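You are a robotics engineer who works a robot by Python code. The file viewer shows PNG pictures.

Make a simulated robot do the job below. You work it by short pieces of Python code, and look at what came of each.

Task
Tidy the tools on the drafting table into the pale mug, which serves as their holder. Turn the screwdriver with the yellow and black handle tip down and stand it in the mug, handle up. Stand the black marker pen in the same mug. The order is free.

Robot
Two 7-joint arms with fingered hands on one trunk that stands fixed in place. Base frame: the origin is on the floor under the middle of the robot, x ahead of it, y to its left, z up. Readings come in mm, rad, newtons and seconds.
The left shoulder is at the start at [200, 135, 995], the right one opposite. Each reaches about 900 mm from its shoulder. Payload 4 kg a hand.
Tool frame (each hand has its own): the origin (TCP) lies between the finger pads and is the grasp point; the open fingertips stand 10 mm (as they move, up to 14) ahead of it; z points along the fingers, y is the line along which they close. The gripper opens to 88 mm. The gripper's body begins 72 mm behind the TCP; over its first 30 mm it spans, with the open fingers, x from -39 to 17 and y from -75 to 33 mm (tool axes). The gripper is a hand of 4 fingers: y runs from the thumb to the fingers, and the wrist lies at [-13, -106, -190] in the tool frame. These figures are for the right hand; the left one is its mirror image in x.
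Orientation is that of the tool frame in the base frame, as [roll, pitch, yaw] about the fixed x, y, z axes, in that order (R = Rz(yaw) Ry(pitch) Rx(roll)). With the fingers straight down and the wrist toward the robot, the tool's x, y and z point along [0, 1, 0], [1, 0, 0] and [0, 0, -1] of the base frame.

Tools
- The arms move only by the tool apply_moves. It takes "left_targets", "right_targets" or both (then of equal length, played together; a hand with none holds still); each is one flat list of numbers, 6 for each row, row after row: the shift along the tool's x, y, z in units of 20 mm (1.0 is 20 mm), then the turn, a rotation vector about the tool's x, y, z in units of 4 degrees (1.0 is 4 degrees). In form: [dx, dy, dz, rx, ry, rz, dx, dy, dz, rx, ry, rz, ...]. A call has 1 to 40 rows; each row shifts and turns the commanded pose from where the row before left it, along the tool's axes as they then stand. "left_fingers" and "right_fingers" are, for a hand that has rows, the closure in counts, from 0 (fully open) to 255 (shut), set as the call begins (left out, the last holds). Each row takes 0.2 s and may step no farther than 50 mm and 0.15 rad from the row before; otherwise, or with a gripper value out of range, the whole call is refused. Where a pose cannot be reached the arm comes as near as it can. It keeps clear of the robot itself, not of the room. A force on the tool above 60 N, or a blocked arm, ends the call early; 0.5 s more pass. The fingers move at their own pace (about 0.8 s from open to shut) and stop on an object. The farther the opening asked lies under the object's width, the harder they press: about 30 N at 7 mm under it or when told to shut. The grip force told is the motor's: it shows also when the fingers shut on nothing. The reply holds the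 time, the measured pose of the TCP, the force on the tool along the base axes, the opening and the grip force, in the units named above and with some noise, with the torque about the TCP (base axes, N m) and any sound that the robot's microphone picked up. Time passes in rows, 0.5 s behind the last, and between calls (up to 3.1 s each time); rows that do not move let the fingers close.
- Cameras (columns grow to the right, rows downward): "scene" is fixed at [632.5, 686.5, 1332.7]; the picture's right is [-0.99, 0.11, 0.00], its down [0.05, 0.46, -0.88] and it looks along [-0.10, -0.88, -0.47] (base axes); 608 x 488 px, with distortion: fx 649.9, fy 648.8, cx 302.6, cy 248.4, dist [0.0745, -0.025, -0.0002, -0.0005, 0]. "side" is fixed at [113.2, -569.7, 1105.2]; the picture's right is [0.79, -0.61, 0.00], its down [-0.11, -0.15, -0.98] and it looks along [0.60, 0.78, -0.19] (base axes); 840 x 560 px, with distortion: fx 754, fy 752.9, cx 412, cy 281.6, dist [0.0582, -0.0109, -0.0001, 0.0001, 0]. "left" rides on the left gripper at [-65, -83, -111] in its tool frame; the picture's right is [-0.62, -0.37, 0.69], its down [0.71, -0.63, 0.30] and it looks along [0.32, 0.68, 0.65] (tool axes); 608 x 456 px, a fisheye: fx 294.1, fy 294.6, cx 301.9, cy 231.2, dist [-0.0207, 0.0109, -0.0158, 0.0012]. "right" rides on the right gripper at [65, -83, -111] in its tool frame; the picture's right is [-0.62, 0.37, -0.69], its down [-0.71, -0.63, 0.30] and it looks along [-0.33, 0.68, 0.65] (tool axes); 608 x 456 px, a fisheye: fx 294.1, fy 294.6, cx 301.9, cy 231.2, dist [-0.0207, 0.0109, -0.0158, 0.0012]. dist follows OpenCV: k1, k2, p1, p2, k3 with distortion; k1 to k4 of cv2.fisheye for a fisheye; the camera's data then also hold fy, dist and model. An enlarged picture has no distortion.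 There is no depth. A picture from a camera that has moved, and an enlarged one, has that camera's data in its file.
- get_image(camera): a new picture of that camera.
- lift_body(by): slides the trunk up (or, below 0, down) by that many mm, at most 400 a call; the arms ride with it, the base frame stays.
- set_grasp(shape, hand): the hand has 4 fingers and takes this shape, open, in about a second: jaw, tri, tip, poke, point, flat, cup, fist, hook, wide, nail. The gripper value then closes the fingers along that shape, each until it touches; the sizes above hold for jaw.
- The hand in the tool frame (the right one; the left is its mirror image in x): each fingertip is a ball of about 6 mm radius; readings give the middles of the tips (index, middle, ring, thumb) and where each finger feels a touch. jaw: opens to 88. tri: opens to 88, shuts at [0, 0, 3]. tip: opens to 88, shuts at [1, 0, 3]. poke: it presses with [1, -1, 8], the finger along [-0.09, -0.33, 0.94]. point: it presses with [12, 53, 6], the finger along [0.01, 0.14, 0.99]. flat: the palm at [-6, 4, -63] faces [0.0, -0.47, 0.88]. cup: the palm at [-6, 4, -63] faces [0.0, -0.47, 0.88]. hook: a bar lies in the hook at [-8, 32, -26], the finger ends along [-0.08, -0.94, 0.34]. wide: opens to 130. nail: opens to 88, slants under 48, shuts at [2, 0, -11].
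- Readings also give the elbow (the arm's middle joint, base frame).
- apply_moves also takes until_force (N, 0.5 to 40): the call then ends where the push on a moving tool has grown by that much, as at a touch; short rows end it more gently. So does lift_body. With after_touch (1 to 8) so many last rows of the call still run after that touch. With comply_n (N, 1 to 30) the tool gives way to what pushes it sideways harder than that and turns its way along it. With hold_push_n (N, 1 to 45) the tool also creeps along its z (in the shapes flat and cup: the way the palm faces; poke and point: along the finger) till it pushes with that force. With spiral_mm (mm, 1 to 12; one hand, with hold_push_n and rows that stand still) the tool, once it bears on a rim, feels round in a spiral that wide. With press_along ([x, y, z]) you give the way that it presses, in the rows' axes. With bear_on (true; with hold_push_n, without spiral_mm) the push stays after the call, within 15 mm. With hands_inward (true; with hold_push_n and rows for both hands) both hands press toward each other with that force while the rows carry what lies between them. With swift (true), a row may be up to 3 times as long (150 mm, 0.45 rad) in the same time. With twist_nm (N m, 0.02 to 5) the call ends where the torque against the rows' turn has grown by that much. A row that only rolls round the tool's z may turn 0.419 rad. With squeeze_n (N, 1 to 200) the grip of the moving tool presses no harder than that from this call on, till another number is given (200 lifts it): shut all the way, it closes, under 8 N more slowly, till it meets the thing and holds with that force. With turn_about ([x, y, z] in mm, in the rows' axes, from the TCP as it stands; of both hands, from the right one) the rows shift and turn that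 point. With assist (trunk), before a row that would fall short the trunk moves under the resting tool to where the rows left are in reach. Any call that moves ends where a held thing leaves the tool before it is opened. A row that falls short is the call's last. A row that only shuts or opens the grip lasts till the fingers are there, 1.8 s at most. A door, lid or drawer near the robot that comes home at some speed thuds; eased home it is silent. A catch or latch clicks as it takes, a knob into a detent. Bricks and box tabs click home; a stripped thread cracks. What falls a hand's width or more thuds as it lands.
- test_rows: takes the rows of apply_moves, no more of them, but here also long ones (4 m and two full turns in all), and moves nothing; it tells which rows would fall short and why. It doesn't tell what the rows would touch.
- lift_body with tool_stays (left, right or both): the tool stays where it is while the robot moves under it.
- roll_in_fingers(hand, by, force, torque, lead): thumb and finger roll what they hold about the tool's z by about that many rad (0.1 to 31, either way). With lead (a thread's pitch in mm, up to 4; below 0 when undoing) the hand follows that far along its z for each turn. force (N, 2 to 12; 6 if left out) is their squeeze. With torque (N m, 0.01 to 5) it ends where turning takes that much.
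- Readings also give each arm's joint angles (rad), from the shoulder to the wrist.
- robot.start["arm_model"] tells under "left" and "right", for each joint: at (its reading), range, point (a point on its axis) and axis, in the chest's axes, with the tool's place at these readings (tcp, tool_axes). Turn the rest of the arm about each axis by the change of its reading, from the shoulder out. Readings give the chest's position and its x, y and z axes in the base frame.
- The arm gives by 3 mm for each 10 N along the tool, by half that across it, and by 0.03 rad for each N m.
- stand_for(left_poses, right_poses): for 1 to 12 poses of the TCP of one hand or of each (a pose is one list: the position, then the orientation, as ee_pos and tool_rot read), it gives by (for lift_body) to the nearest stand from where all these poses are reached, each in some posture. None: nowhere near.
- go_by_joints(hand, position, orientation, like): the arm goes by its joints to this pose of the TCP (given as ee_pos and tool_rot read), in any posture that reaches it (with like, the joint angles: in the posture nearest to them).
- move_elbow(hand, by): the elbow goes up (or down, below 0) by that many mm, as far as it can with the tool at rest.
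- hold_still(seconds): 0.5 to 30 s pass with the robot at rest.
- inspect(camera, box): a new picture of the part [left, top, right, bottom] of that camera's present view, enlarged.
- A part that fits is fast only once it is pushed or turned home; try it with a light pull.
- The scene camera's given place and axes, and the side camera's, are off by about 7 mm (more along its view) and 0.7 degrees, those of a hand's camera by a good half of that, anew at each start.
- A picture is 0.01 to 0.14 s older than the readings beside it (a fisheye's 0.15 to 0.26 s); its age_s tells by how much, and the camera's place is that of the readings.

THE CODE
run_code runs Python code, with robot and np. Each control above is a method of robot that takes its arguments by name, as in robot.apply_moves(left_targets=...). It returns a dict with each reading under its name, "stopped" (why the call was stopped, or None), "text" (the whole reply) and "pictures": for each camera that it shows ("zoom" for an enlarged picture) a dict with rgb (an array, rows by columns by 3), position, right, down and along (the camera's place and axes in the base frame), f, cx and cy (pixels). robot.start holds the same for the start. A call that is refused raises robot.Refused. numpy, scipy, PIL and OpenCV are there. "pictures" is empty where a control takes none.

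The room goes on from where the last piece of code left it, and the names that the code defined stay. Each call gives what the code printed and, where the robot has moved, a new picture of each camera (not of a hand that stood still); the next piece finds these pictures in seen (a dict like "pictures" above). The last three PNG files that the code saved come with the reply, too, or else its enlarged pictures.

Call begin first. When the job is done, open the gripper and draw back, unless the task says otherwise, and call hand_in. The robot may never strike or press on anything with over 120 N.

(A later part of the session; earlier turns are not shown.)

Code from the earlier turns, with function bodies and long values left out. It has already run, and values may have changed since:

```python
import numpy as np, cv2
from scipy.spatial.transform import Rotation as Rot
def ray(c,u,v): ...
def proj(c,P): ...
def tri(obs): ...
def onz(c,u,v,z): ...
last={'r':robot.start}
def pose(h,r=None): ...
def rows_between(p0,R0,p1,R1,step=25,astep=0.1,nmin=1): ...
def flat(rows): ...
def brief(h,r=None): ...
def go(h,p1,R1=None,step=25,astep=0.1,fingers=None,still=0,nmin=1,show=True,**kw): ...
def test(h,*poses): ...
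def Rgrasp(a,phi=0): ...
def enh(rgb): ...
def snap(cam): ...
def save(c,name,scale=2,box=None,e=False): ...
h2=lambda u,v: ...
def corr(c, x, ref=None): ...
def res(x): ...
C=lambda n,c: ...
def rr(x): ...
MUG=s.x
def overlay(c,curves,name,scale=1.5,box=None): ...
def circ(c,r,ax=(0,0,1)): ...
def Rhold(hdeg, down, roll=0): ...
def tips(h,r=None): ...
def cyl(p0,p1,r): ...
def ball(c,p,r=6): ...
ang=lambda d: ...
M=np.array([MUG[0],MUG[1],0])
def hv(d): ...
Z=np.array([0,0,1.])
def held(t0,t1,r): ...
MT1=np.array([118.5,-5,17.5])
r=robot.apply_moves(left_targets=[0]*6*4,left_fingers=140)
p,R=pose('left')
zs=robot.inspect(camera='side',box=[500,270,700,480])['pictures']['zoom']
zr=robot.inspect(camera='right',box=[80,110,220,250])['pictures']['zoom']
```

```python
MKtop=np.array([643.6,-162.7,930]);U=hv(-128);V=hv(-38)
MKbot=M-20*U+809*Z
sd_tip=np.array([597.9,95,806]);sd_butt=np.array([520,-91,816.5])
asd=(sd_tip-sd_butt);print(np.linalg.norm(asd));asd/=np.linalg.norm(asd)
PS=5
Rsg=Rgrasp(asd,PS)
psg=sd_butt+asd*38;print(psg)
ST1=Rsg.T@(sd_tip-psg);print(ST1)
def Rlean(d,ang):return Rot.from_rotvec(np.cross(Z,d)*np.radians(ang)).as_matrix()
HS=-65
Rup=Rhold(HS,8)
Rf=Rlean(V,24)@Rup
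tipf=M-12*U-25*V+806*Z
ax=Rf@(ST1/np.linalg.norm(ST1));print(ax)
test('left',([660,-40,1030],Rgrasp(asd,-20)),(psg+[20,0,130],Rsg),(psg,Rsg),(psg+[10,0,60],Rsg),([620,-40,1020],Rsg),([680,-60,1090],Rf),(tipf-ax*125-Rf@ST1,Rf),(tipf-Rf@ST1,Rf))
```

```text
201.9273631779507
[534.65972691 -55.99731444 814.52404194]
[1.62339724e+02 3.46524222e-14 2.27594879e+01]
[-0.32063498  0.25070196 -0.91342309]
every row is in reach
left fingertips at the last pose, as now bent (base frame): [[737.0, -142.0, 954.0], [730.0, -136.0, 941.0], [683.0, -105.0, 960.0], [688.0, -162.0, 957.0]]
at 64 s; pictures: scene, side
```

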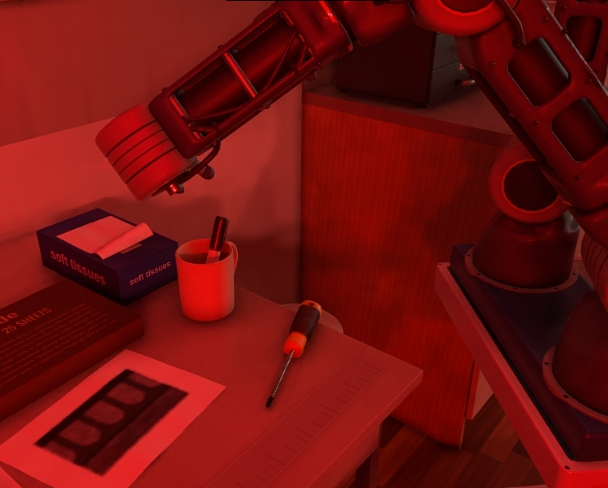

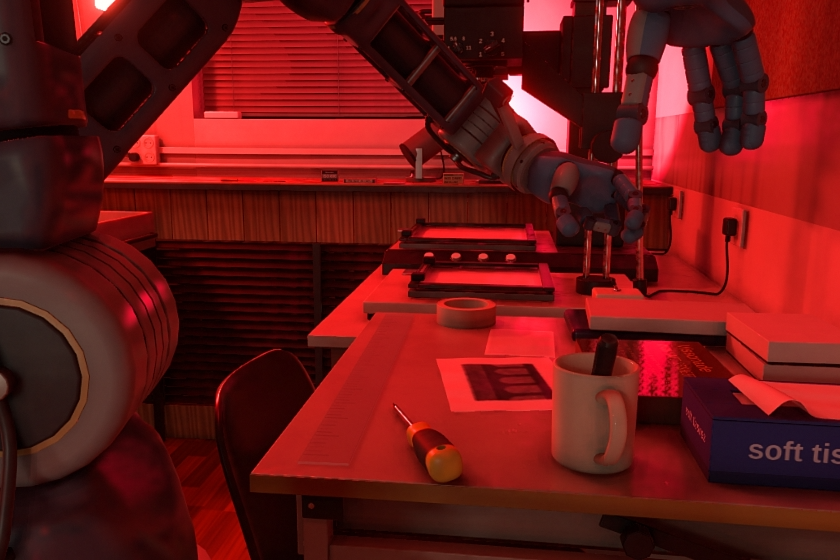

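```python
go('left',[660,-40,1030],Rgrasp(asd,-20),step=20,astep=0.08)
r=robot.set_grasp(shape='jaw',hand='left');last['r']=r
go('left',psg+[20,0,130],Rsg,step=20,astep=0.08,fingers=85)
go('left',psg+[0,0,45],Rsg,step=15,still=3)
zz=robot.inspect(camera='left',box=[250,190,470,420])['pictures']['zoom']
zs=robot.inspect(camera='side',box=[350,340,530,500])['pictures']['zoom']
zc=robot.inspect(camera='scene',box=[220,230,400,420])['pictures']['zoom']
T=tips('left');print(np.round(T,1))
hand_=lambda tip,butt:cyl(butt+(tip-butt)*0.08,butt+(tip-butt)*0.3,15)+cyl(butt+(tip-butt)*0.515,tip,3)
for c,n,nm in[(zz,'left','o1.png'),(zs,'side','o2.png'),(zc,'scene','o3.png')]:
    cc=C(n,c);overlay(cc,hand_(sd_tip,sd_butt)+[ball(cc,t) for t in T]+[[psg]],nm,1.3)
```

```text
t 66.9 stop None | {'ee_pos': [660.2, -40.9, 1030.1], 'tool_rot': [3.139, 0.347, 1.178], 'force': [0.2, -0.8, 0.0], 'moment': [0.0, -0.03, 0.01], 'grip_width': 38.8, 'finger_force': 0.0, 'shape': 'tri', 'fingertips': [[-8.3, 25.5, 4.3], [7.9, 25.1, 2.1], [21.1, -5.1, -46.0], [0.6, -25.5, 3.3]], 'joint angles': [-0.497, 0.202, -0.38, 1.939, 0.956, 0.625, -0.822], 'elbow': [298.7, 93.4, 1342.1]}
t 70.0 stop None | {'ee_pos': [553.7, -55.6, 943.2], 'tool_rot': [-3.139, -0.089, 1.172], 'force': [0.6, 0.0, -0.4], 'moment': [-0.02, 0.01, 0.0], 'grip_width': 59.8, 'finger_force': 0.0, 'shape': 'jaw', 'fingertips': [[-4.5, 34.3, 4.2], [8.6, 35.1, 3.2], [22.8, 36.0, 0.9], [-0.4, -36.1, 3.5]], 'joint angles': [-1.588, 0.138, -1.108, 2.367, -0.264, 0.084, 0.353], 'elbow': [229.9, 69.2, 1349.5]}
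t 71.9 stop None | {'ee_pos': [535.9, -56.2, 860.4], 'tool_rot': [-3.137, -0.087, 1.172], 'force': [-0.2, 0.5, 0.0], 'mean force': [-0.07, 0.12, -0.04], 'moment': [0.01, 0.02, 0.0], 'grip_width': 59.8, 'finger_force': 0.1, 'shape': 'jaw', 'fingertips': [[-4.5, 34.3, 4.2], [8.6, 35.1, 3.2], [22.8, 36.0, 0.9], [-0.4, -36.1, 3.5]], 'joint angles': [-1.307, 0.361, -0.815, 2.503, -0.267, -0.25, 0.463], 'elbow': [265.5, -5.2, 1324.3]}
[[565.9 -73.3 855.7]
 [571.7 -61.7 857.8]
 [577.9 -49.2 861.3]
 [502.6 -42.3 857. ]]
at 72 s; pictures: scene, left, side, o1.png, o2.png, o3.png
```

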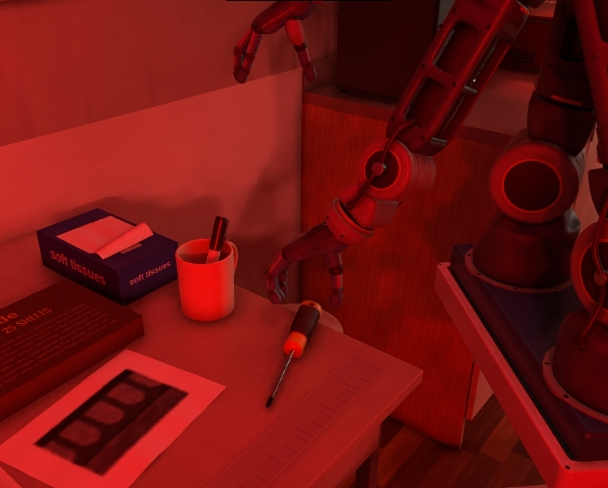

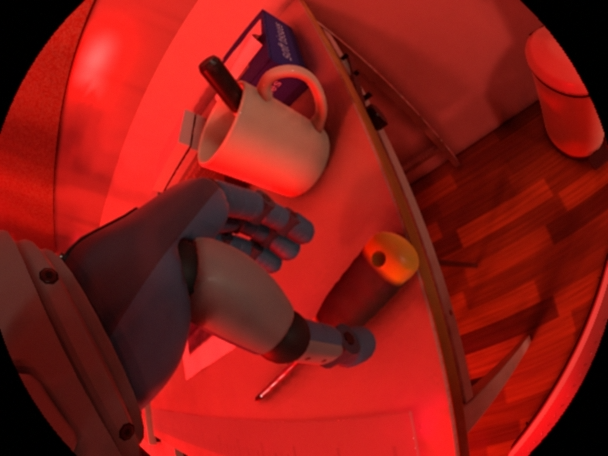

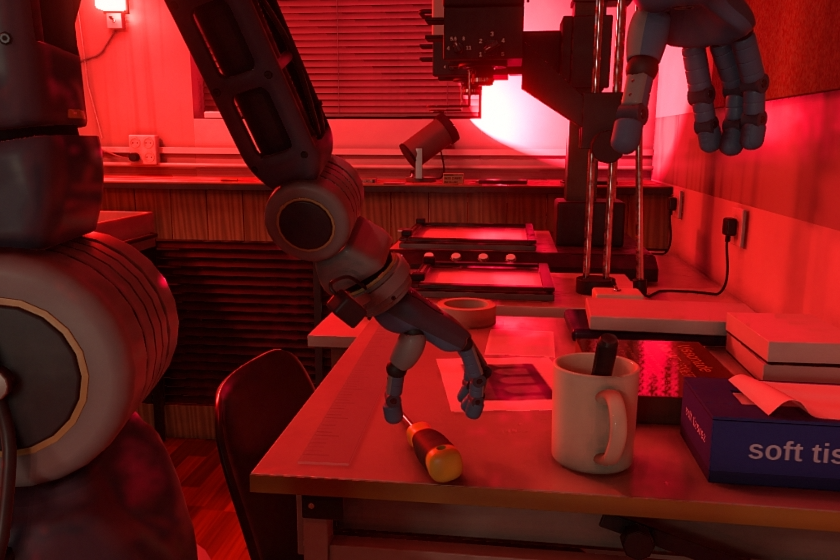

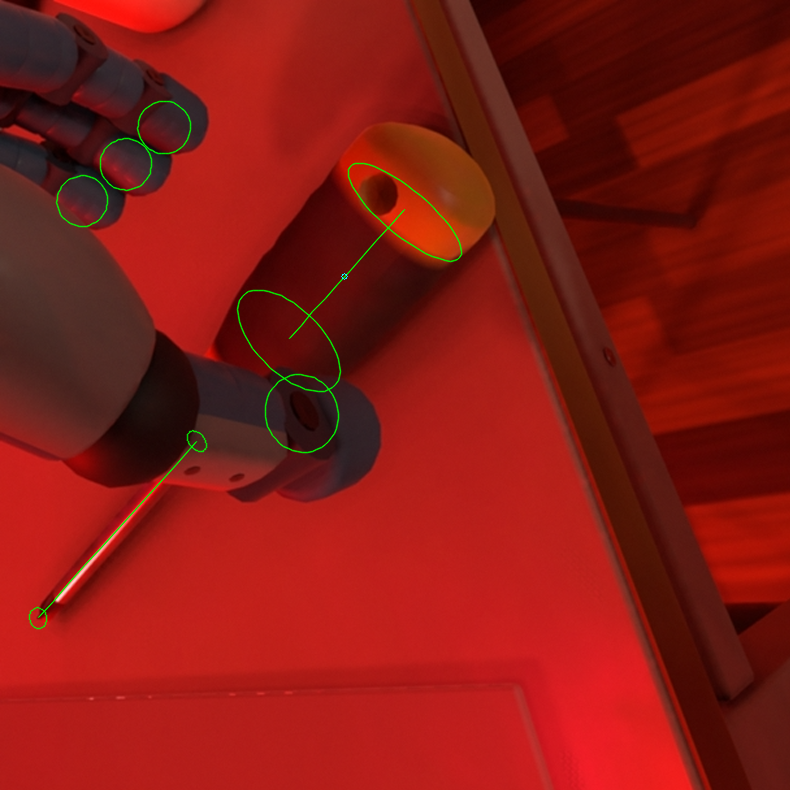

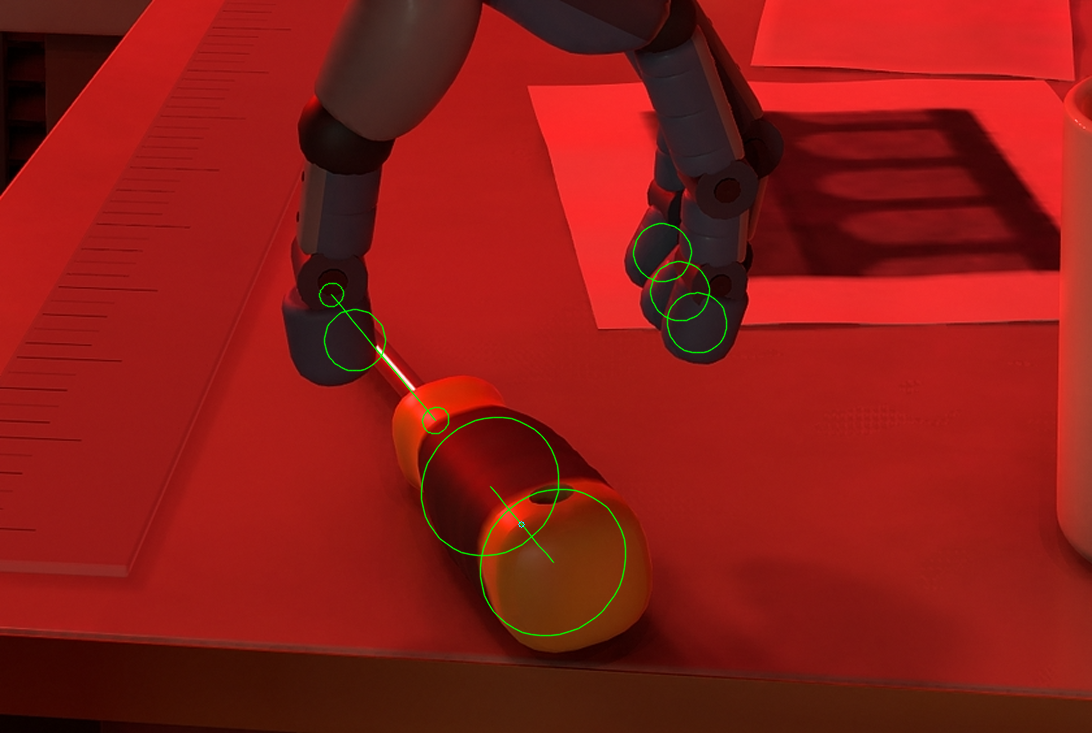

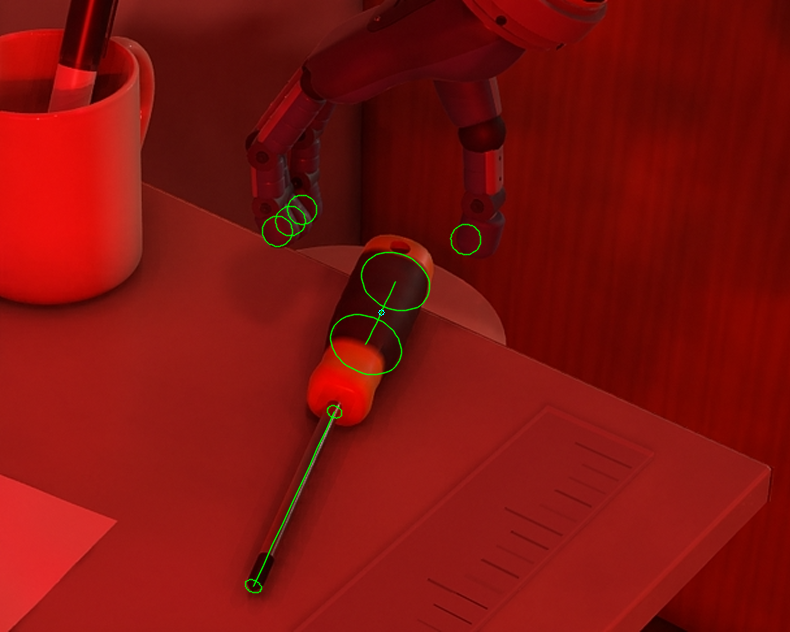

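```python
g=psg+Rsg[:,1]*1.0+asd*2;g[2]=816
test('left',(g,Rsg))
r=go('left',g+[0,0,8],Rsg,step=8,until_force=4,still=1)
if not r['stopped']:
    r=go('left',g,Rsg,step=3,until_force=4,still=2)
if not r['stopped']:
    r=robot.apply_moves(left_targets=[0]*6*6,left_fingers=255,squeeze_n=22);last['r']=r;brief('left')
zz=robot.inspect(camera='left',box=[230,190,450,420])['pictures']['zoom']
zs=robot.inspect(camera='side',box=[350,360,530,500])['pictures']['zoom']
```

```text
every row is in reach
left fingertips at the last pose, as now bent (base frame): [[567.0, -73.0, 810.0], [572.0, -60.0, 813.0], [578.0, -48.0, 816.0], [503.0, -41.0, 812.0]]
t 73.9 stop None | {'ee_pos': [537.2, -53.7, 822.8], 'tool_rot': [3.136, -0.081, 1.171], 'force': [-0.1, -1.3, -0.5], 'moment': [0.02, 0.0, -0.01], 'grip_width': 59.8, 'finger_force': 0.1, 'shape': 'jaw', 'fingertips': [[-4.5, 34.3, 4.2], [8.6, 35.1, 3.2], [22.8, 36.0, 0.9], [-0.4, -36.1, 3.5]], 'joint angles': [-1.211, 0.492, -0.728, 2.524, -0.265, -0.414, 0.503], 'elbow': [290.7, -39.4, 1297.5]}
t 75.0 stop None | {'ee_pos': [534.8, -57.8, 815.5], 'tool_rot': [3.139, -0.09, 1.18], 'force': [1.0, -1.1, 0.1], 'mean force': [0.01, -0.19, 0.17], 'moment': [0.03, -0.02, 0.0], 'grip_width': 59.8, 'finger_force': 0.0, 'shape': 'jaw', 'fingertips': [[-4.5, 34.3, 4.2], [8.6, 35.1, 3.2], [22.8, 36.0, 0.9], [-0.4, -36.1, 3.5]], 'joint angles': [-1.227, 0.524, -0.728, 2.524, -0.236, -0.422, 0.506], 'elbow': [293.9, -44.9, 1292.7]}
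t 77.4 stop None | {'ee_pos': [535.0, -57.8, 815.7], 'tool_rot': [3.141, -0.089, 1.178], 'force': [0.8, 0.3, 0.9], 'mean force': [0.4, -0.11, 0.09], 'moment': [0.03, -0.04, -0.04], 'grip_width': 22.5, 'finger_force': 21.9, 'shape': 'jaw', 'fingertips': [[-3.8, 16.5, 3.2], [9.6, 18.4, 3.1], [22.4, 16.7, 0.1], [-1.5, -21.8, 1.9]], 'touch': [[-4.4, 14.2, 1.6], [8.9, 13.6, 2.8], [22.9, 12.9, 1.2], [-0.5, -17.0, 2.2]], 'joint angles': [-1.227, 0.524, -0.728, 2.524, -0.237, -0.422, 0.504], 'elbow': [290.1, -49.1, 1293.9]}
at 77 s; pictures: scene, left, side, 114_zoom.png, 115_zoom.png
```

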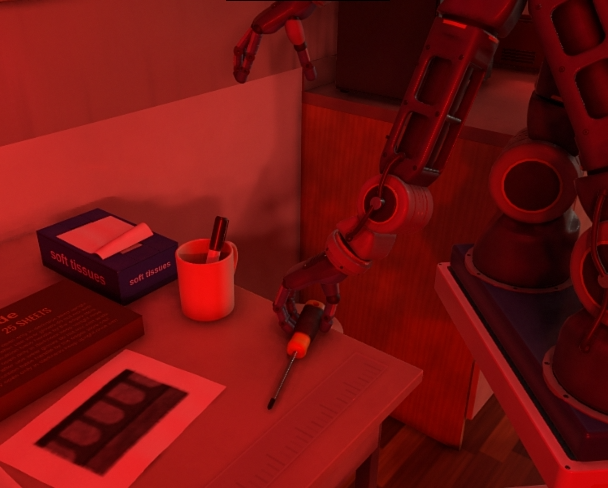

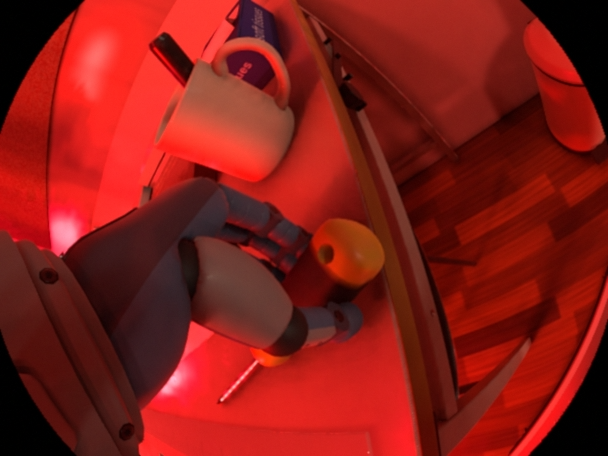

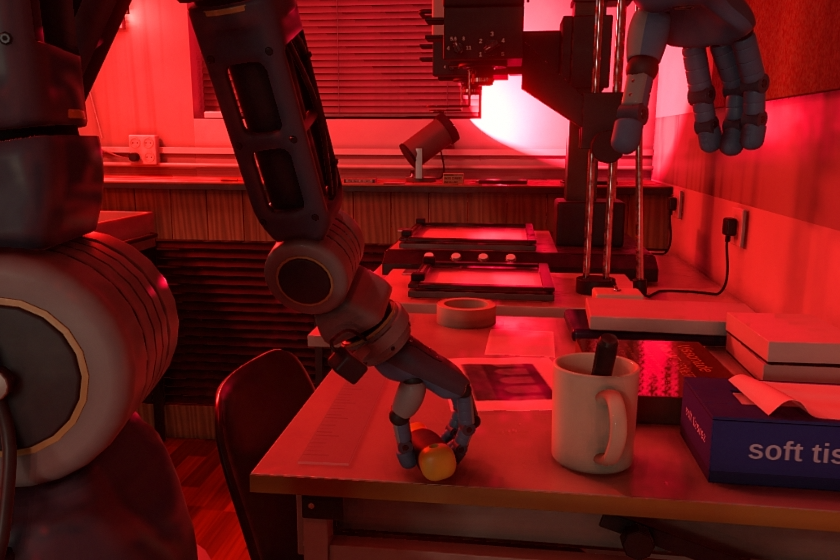

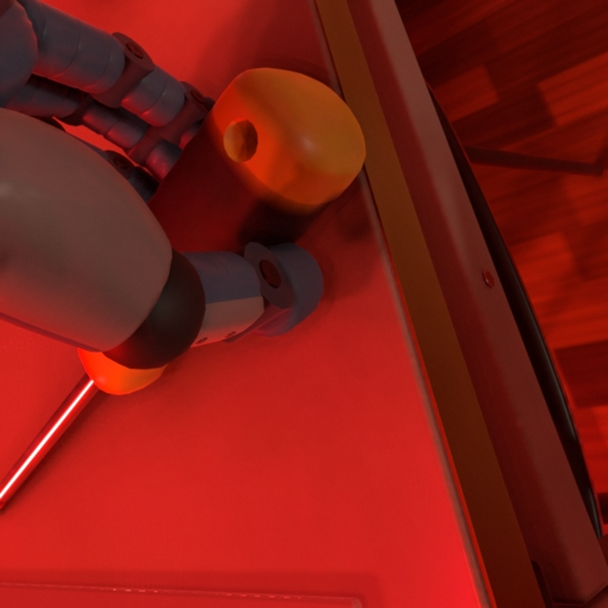

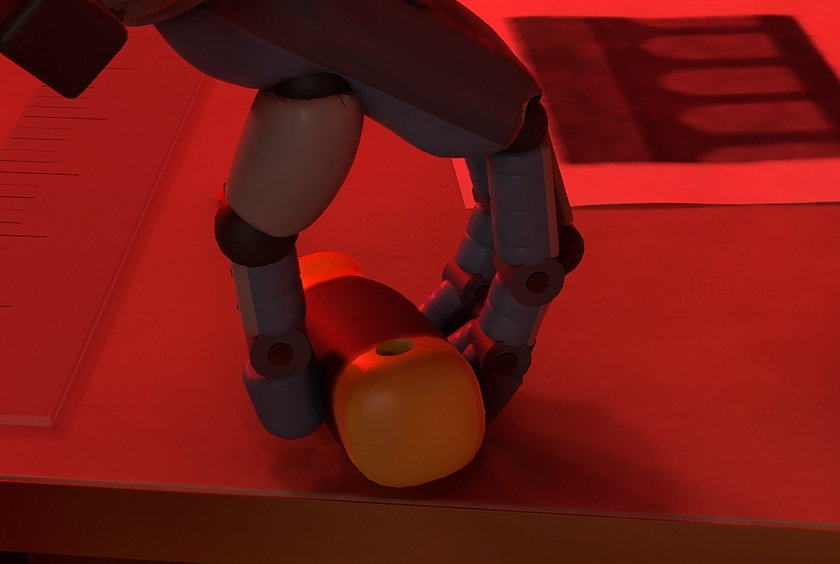

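```python
p,R=pose('left')
go('left',p+[0,0,20],R,step=5)
go('left',p+[15,5,80],R,step=12,still=2)
zz=robot.inspect(camera='left',box=[190,190,430,430])['pictures']['zoom']
zs=robot.inspect(camera='side',box=[350,290,530,430])['pictures']['zoom']
zc=robot.inspect(camera='scene',box=[210,210,380,380])['pictures']['zoom']
```

```text
t 78.5 stop None | {'ee_pos': [534.8, -57.7, 834.8], 'tool_rot': [3.14, -0.088, 1.179], 'force': [0.6, 0.2, -0.4], 'moment': [-0.04, 0.02, 0.03], 'grip_width': 22.1, 'finger_force': 21.9, 'shape': 'jaw', 'fingertips': [[-3.8, 16.5, 3.2], [9.6, 18.4, 3.1], [22.9, 15.9, -0.3], [-1.5, -21.8, 1.9]], 'touch': [[-2.9, 13.1, 1.5], [9.3, 13.7, 4.0], [22.9, 12.4, 1.0], [-0.9, -18.3, 1.9]], 'joint angles': [-1.258, 0.45, -0.761, 2.52, -0.237, -0.353, 0.478], 'elbow': [278.2, -28.1, 1306.0]}
t 80.6 stop None | {'ee_pos': [549.8, -52.7, 897.2], 'tool_rot': [-3.139, -0.095, 1.179], 'force': [0.7, 0.1, -0.9], 'mean force': [-0.18, 0.17, -0.93], 'moment': [-0.04, -0.01, 0.02], 'grip_width': 21.7, 'finger_force': 22.3, 'shape': 'jaw', 'fingertips': [[-3.8, 16.5, 3.2], [9.6, 18.4, 3.1], [22.9, 15.9, -0.3], [-0.4, -22.3, 2.3]], 'touch': [[-3.7, 12.4, 2.6], [9.1, 14.4, 3.5], [22.9, 13.2, 0.8], [-1.1, -17.8, 2.4]], 'joint angles': [-1.354, 0.251, -0.885, 2.44, -0.251, -0.096, 0.384], 'elbow': [254.9, 28.9, 1341.6]}
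at 81 s; pictures: scene, left, side, 119_zoom.png, 120_zoom.png, 121_zoom.png
```

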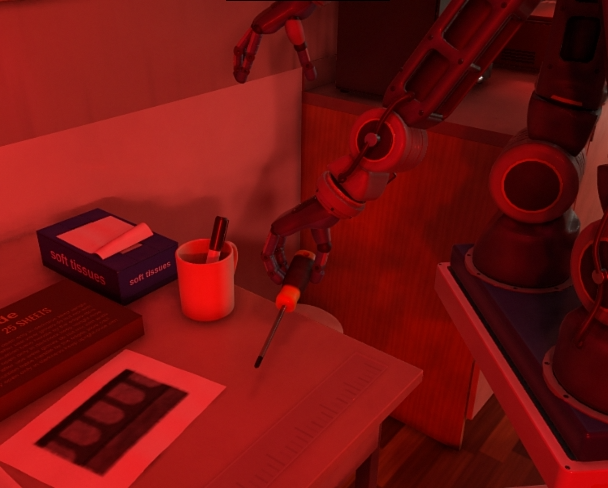

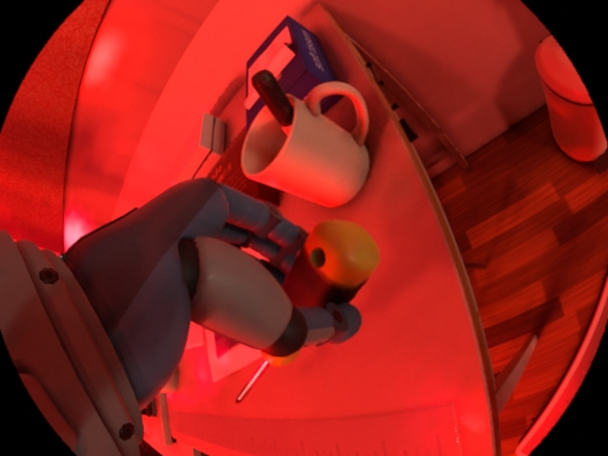

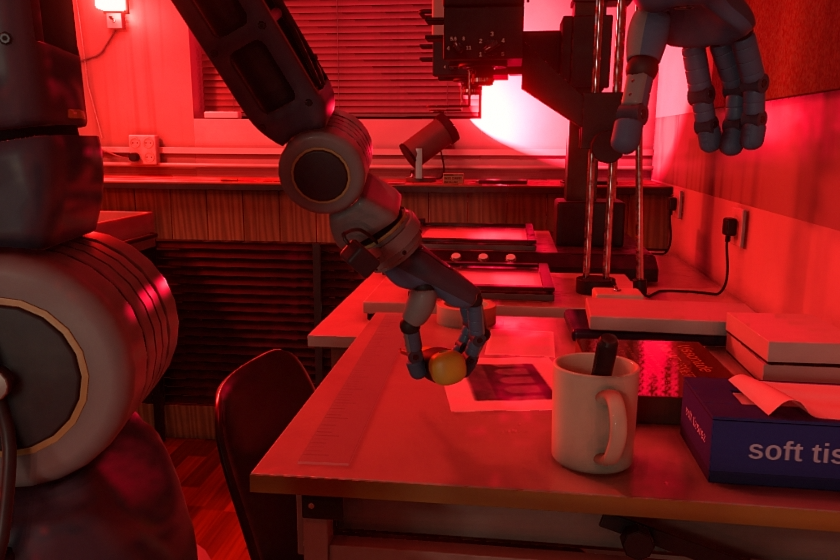

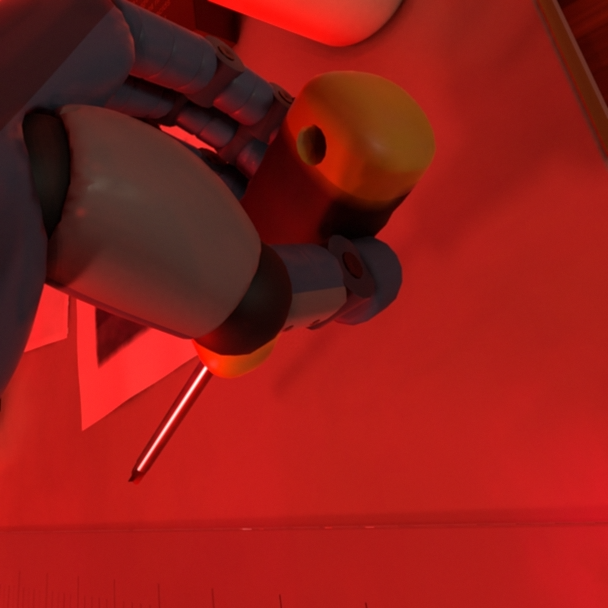

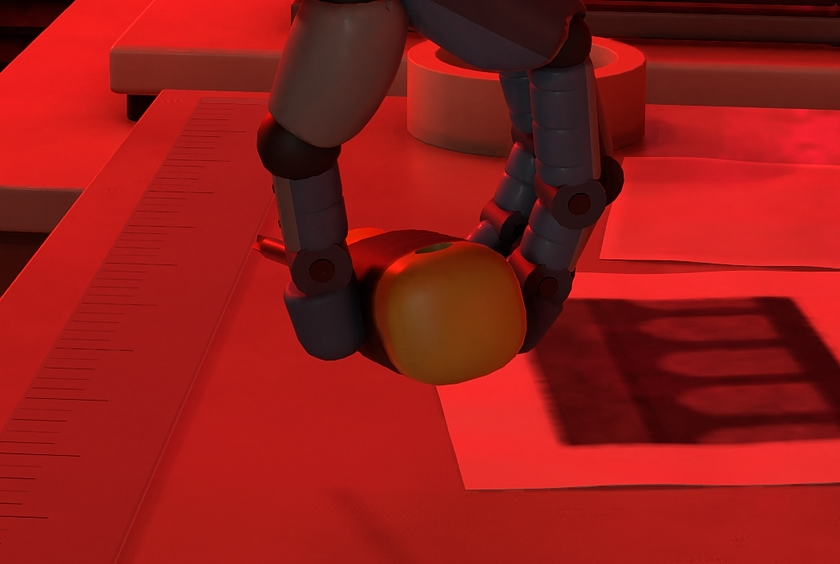

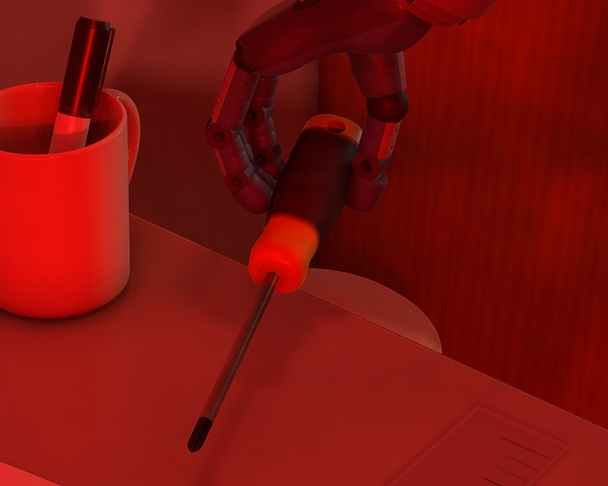

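```python
p,R=pose('left')
e1=tri([(C('left',zz),130,481),(C('side',zs),256,243),(C('scene',zc),192,450)])
e0=tri([(C('left',zz),385,118),(C('side',zs),458,318)])
print(e1,e0,R.T@(e1[0]-p),R.T@(e0[0]-p))
ST1=R.T@(e1[0]-p);ST0=R.T@(e0[0]-p)
go('left',[590,-40,990],R,step=15)
go('left',[630,-40,1030],R,step=15,still=2)
test('left',([680,-60,1100],Rf),(tipf-ax*125-Rf@ST1,Rf),(tipf-Rf@ST1,Rf))
```

```text
(array([609.8,  98.5, 866.3]), [0.6, 0.7, 0.2]) (array([528.1, -81.3, 903.7]), [1.5, 1.5]) [158.98920817  -2.16236652  46.19530124] [-33.94582971  -9.16007014  -9.74031624]
t 82.5 stop None | {'ee_pos': [591.3, -38.4, 988.9], 'tool_rot': [-3.138, -0.091, 1.18], 'force': [0.3, 0.0, -0.8], 'moment': [-0.06, 0.02, -0.02], 'grip_width': 21.6, 'finger_force': 21.2, 'shape': 'jaw', 'fingertips': [[-5.7, 15.9, 3.0], [9.6, 18.4, 3.1], [22.5, 16.7, 0.1], [1.4, -21.6, 2.4]], 'touch': [[-5.3, 13.1, 2.0], [9.2, 15.5, 4.1], [23.0, 12.8, 0.9], [0.6, -18.5, 1.8]], 'joint angles': [-1.264, 0.058, -0.845, 2.218, -0.237, 0.248, 0.222], 'elbow': [238.3, 101.4, 1351.0]}
t 83.8 stop None | {'ee_pos': [629.2, -40.6, 1030.0], 'tool_rot': [-3.139, -0.095, 1.179], 'force': [-0.1, -0.1, 0.6], 'mean force': [-0.35, 0.16, -0.95], 'moment': [0.02, 0.07, -0.02], 'grip_width': 21.6, 'finger_force': 22.2, 'shape': 'jaw', 'fingertips': [[-5.7, 15.9, 3.0], [9.6, 18.4, 3.1], [22.5, 16.7, 0.1], [-0.1, -22.3, 1.7]], 'touch': [[-5.8, 13.1, 2.3], [9.0, 14.5, 4.4], [23.5, 12.8, 1.9], [0.3, -18.3, 2.0]], 'joint angles': [-1.127, 0.099, -0.771, 2.033, -0.003, 0.391, -0.038], 'elbow': [249.5, 91.0, 1352.9]}
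every row is in reach
left fingertips at the last pose, as now bent (base frame): [[720.0, -123.0, 965.0], [716.0, -116.0, 952.0], [709.0, -109.0, 942.0], [684.0, -137.0, 968.0]]
at 84 s; pictures: scene, left, side
```

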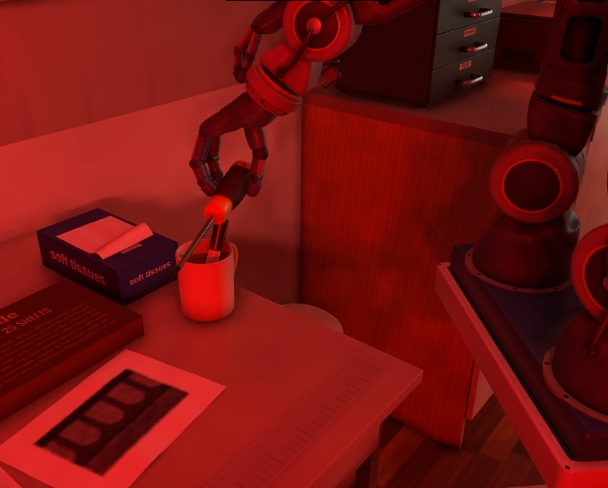

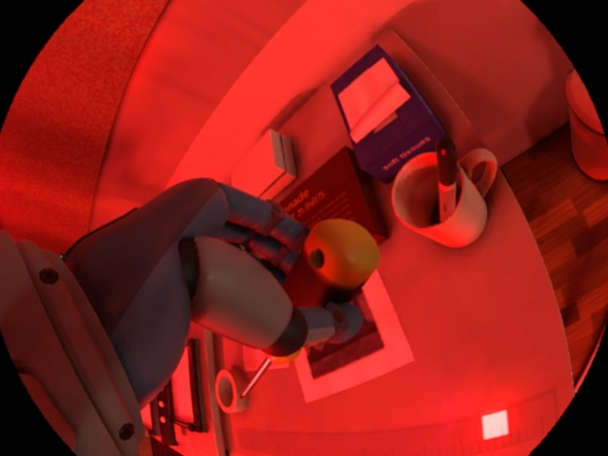

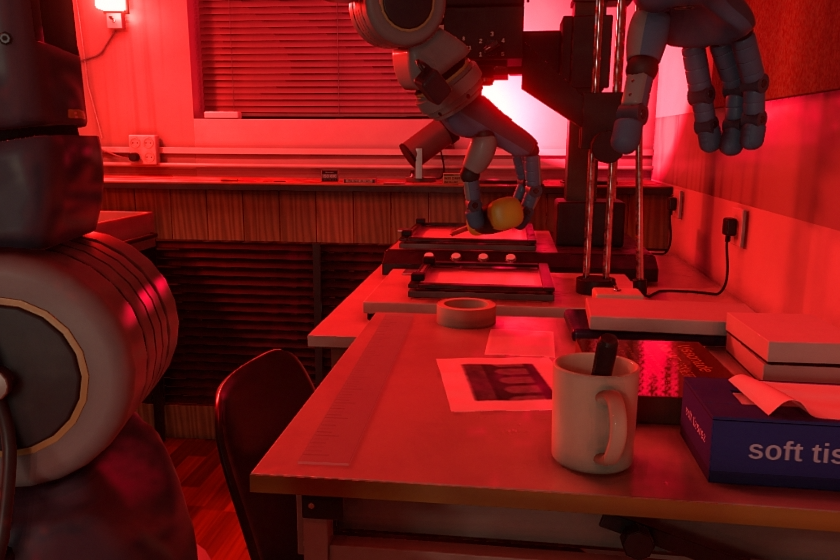

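```python
Rup=Rhold(HS,17);Rf=Rlean(V,22)@Rup
ax=Rf@(ST1/np.linalg.norm(ST1));print(ax)
r=test('left',([690,-70,1095],Rf),(tipf-ax*135-Rf@ST1,Rf),(tipf-Rf@ST1,Rf))
if 'every row is in reach' in r['text']:
    go('left',[690,-70,1095],Rf,step=15,astep=0.06,still=3)
    zz=robot.inspect(camera='left',box=[190,190,430,430])['pictures']['zoom']
    zs=robot.inspect(camera='side',box=[460,110,700,380])['pictures']['zoom']
    zr=robot.inspect(camera='right',box=[50,20,270,240])['pictures']['zoom']
```

```text
[-0.31181223  0.23687568 -0.92014295]
every row is in reach
left fingertips at the last pose, as now bent (base frame): [[726.0, -143.0, 959.0], [722.0, -135.0, 947.0], [715.0, -126.0, 938.0], [690.0, -156.0, 962.0]]
t 89.1 stop None | {'ee_pos': [689.4, -70.8, 1094.6], 'tool_rot': [-2.861, 0.911, 2.258], 'force': [-0.4, -0.4, -1.5], 'mean force': [0.02, -0.02, -0.64], 'moment': [0.02, -0.03, -0.01], 'grip_width': 22.5, 'finger_force': 22.0, 'shape': 'jaw', 'fingertips': [[-5.7, 15.9, 3.0], [8.7, 17.7, 2.4], [23.4, 15.4, 0.8], [-1.1, -21.8, 3.1]], 'touch': [[-5.2, 13.3, 2.0], [9.4, 13.4, 3.0], [21.8, 11.5, 1.2], [-1.3, -19.0, 1.5]], 'joint angles': [-0.831, 0.084, -0.571, 2.049, 1.22, 0.176, 0.024], 'elbow': [253.4, 104.6, 1350.3]}
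at 89 s; pictures: scene, left, side, 129_zoom.png, 130_zoom.png, 131_zoom.png
```

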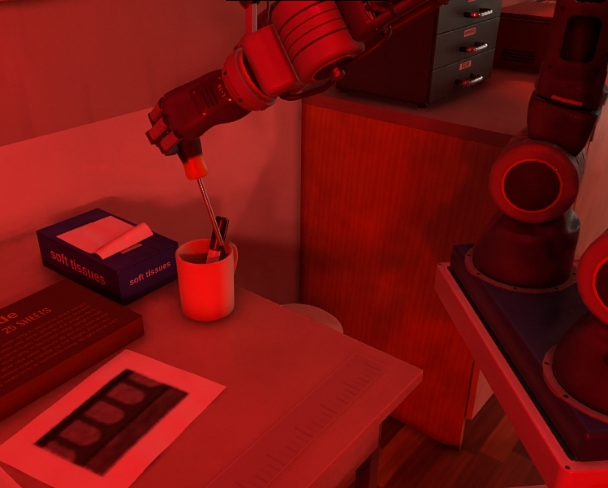

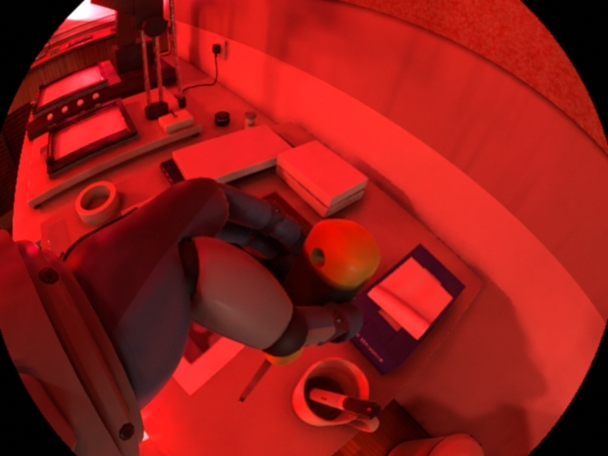

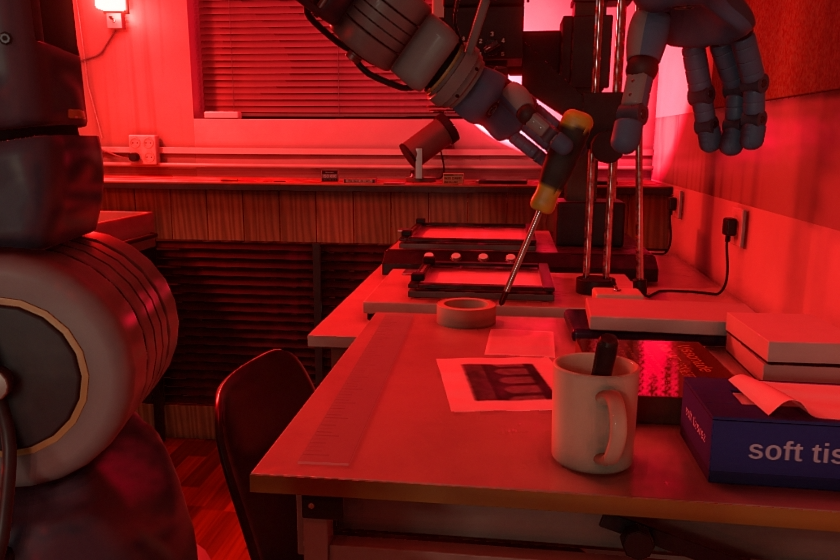

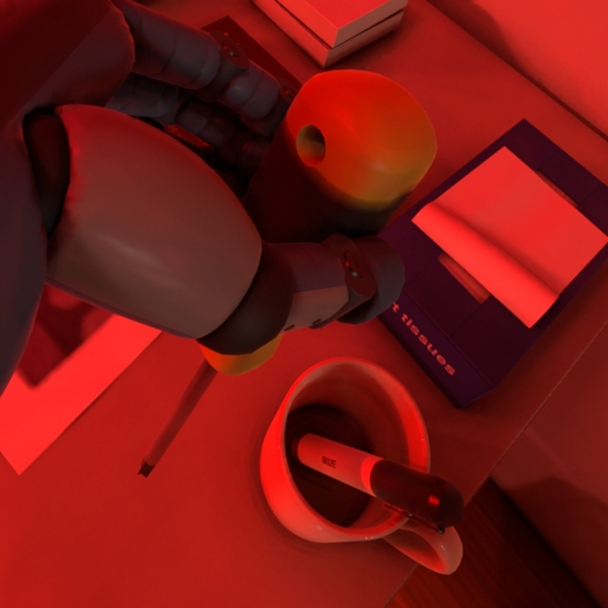

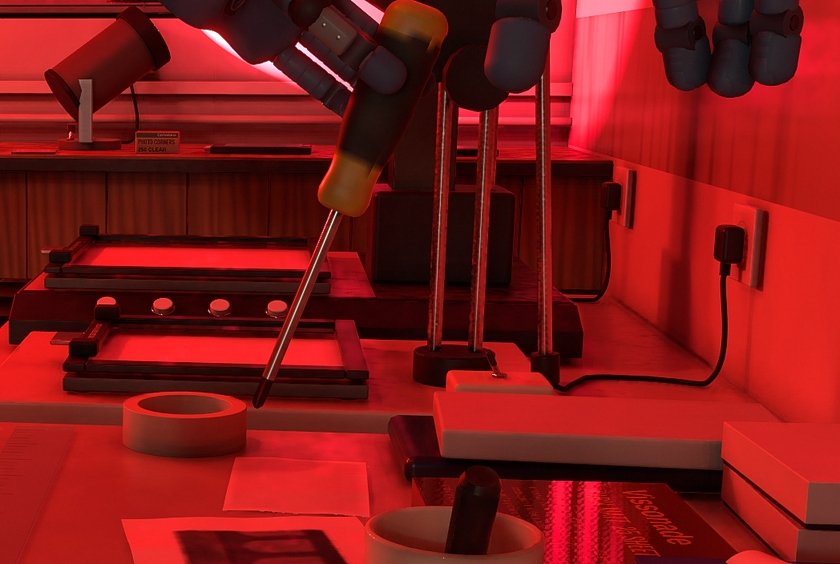

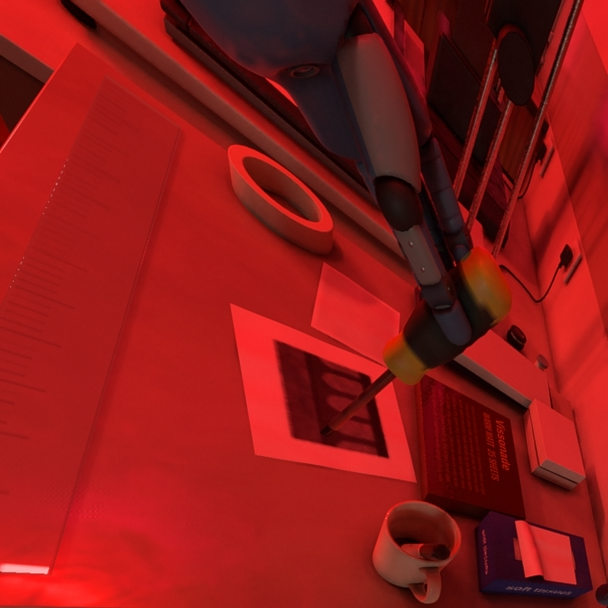

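```python
p,R=pose('left')
cl,cs,cr=C('left',zz),C('side',zs),C('right',zr)
e1=tri([(cl,142,476),(cs,256,407),(cr,321,433),(C('scene',seen['scene']),223,252)])
en=tri([(cs,337,211),(cr,393,373),(C('scene',seen['scene']),199,178)])
print(e1,en,np.linalg.norm(e1[0]-en[0]))
ST1=R.T@(e1[0]-p);SN=R.T@(en[0]-p);sa=(ST1-SN)/np.linalg.norm(ST1-SN);print(ST1,SN,sa,R@sa)
ST0=ST1-sa*202
mb=onz(cl,302,448,811);print('marker foot',mb,(mb-M)@U,(mb-M)@V)
mt=tri([(cl,447,503),(cs,481,478),(cr,444,552)]);print('marker top',mt,(mt[0]-M)@U,(mt[0]-M)@V)
MKbot=mb;MKtop=mt[0]
def seg(a0,a1,b0,b1):
    A=np.linspace(a0,a1,120);B=np.linspace(b0,b1,120)
    return np.min(np.linalg.norm(A[:,None]-B[None],axis=2))
def Rfor(axis):
    # turn the present hand by the least so that the screwdriver points along axis
    a=R@sa;axis=axis/np.linalg.norm(axis);v=np.cross(a,axis)
    return Rot.from_rotvec(v/np.linalg.norm(v)*np.arcsin(np.linalg.norm(v))).as_matrix()@R
for u0,v0,u1,v1 in[(-10,-24,-12,10),(-8,-26,-12,13),(-8,-28,-12,16)]:
    t=M+u0*U+v0*V+806*Z;q=M+u1*U+v1*V+895*Z;a=(t-q)/np.linalg.norm(t-q)
    print(u0,v0,u1,v1,'lean',np.degrees(np.arccos(-a[2])).round(1),'gap to marker',seg(t,t-a*100,MKbot,MKtop)-11.5,'r tip',np.hypot(u0,v0),'r rim',np.hypot(u1,v1))
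```

```text
(array([640.4, -32.5, 941.3]), [1.3, 2.6, 2.2, 3.7]) (array([ 664.4,  -57.7, 1033.2]), [1.5, 2.7, 2.2]) 98.2682553014961
[158.3260449   -0.3081632   47.97445718] [64.44149416 -5.84805114 19.48497185] [0.95539043 0.05637515 0.28991545] [-0.24422943  0.2564409  -0.93519519]
marker foot [ 679.6 -117.1  811. ] -16.89788076437056 0.2792624998889046
marker top (array([ 645.4, -163.3,  929.9]), [1.7, 1.6, 2.0]) 40.56383850839755 1.7728548865844045
-10 -24 -12 10 lean 20.9 gap to marker 1.986567367361877 r tip 26.0 r rim 15.620499351813308
-8 -26 -12 13 lean 23.8 gap to marker 1.2147630688097237 r tip 27.202941017470888 r rim 17.69180601295413
-8 -28 -12 16 lean 26.4 gap to marker 1.0392642642988967 r tip 29.120439557122072 r rim 20.0
at 89 s; pictures: none, as the robot has not moved
```

```python
tf=M-13*U-23*V+806*Z;q=M-15*U+10*V+895*Z;aI=(tf-q)/np.linalg.norm(tf-q)
print('lean',np.degrees(np.arccos(-aI[2])),'gap',seg(tf,tf-aI*100,MKbot,MKtop)-11.5)
RI=Rfor(aI)
r=test('left',(tf-aI*140-RI@ST1,RI),(tf-RI@ST1,RI))
if 'every row is in reach' in r['text']:
    go('left',tf-aI*140-RI@ST1,RI,step=12,astep=0.05)
    go('left',tf-aI*108-RI@ST1,RI,step=8,still=3)
    p,R=pose('left');t=p+R@ST1;print('tip',t,(t-M)@U,(t-M)@V)
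    zz=robot.inspect(camera='left',box=[170,300,330,450])['pictures']['zoom']
    zs=robot.inspect(camera='side',box=[520,220,720,420])['pictures']['zoom']
    zr=robot.inspect(camera='right',box=[90,110,240,240])['pictures']['zoom']
    for c,n,nm in[(zz,'left','o1.png'),(zs,'side','o2.png'),(zr,'right','o3.png')]:
        overlay(C(n,c),[[t],[tf],list(np.linspace(t,tf,10)),circ(MUG[:3],MUG[3])],nm,1.3)
```

```text
lean 20.378362986477295 gap 3.1958417606875873
every row is in reach
left fingertips at the last pose, as now bent (base frame): [[733.0, -131.0, 960.0], [728.0, -124.0, 948.0], [720.0, -117.0, 939.0], [698.0, -146.0, 965.0]]
t 92.3 stop None | {'ee_pos': [755.5, -159.4, 1093.8], 'tool_rot': [-2.761, 0.928, 2.359], 'force': [0.1, -0.1, -1.8], 'moment': [0.0, -0.01, 0.0], 'grip_width': 22.5, 'finger_force': 22.1, 'shape': 'jaw', 'fingertips': [[-5.7, 15.9, 3.0], [8.7, 17.7, 2.4], [22.0, 15.8, 0.2], [-1.1, -21.8, 3.1]], 'touch': [[-4.7, 12.7, 1.9], [8.3, 14.6, 3.0], [21.9, 12.1, 0.6], [-0.9, -19.0, 1.2]], 'joint angles': [-0.934, 0.375, -0.646, 1.73, 1.086, 0.265, 0.415], 'elbow': [310.8, 21.7, 1322.2]}
t 94.0 stop None | {'ee_pos': [746.6, -157.1, 1058.1], 'tool_rot': [-2.737, 0.924, 2.388], 'force': [-0.5, 0.0, -0.1], 'mean force': [-0.2, 0.08, -1.14], 'moment': [0.0, -0.03, -0.03], 'grip_width': 22.1, 'finger_force': 21.7, 'shape': 'jaw', 'fingertips': [[-4.2, 15.6, 3.3], [8.7, 17.7, 2.4], [22.0, 15.8, 0.2], [-1.1, -21.8, 3.1]], 'touch': [[-3.6, 13.0, 1.7], [9.4, 13.2, 3.2], [21.0, 12.2, 0.3], [-1.4, -18.6, 2.7]], 'joint angles': [-0.764, 0.356, -0.415, 1.819, 1.318, 0.154, 0.145], 'elbow': [323.9, 33.8, 1322.5]}
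tip [ 689.49955424 -129.80624368  905.24919052] -12.979998272075104 15.902962427721553
at 94 s; pictures: scene, left, side, o1.png, o2.png, o3.png
```

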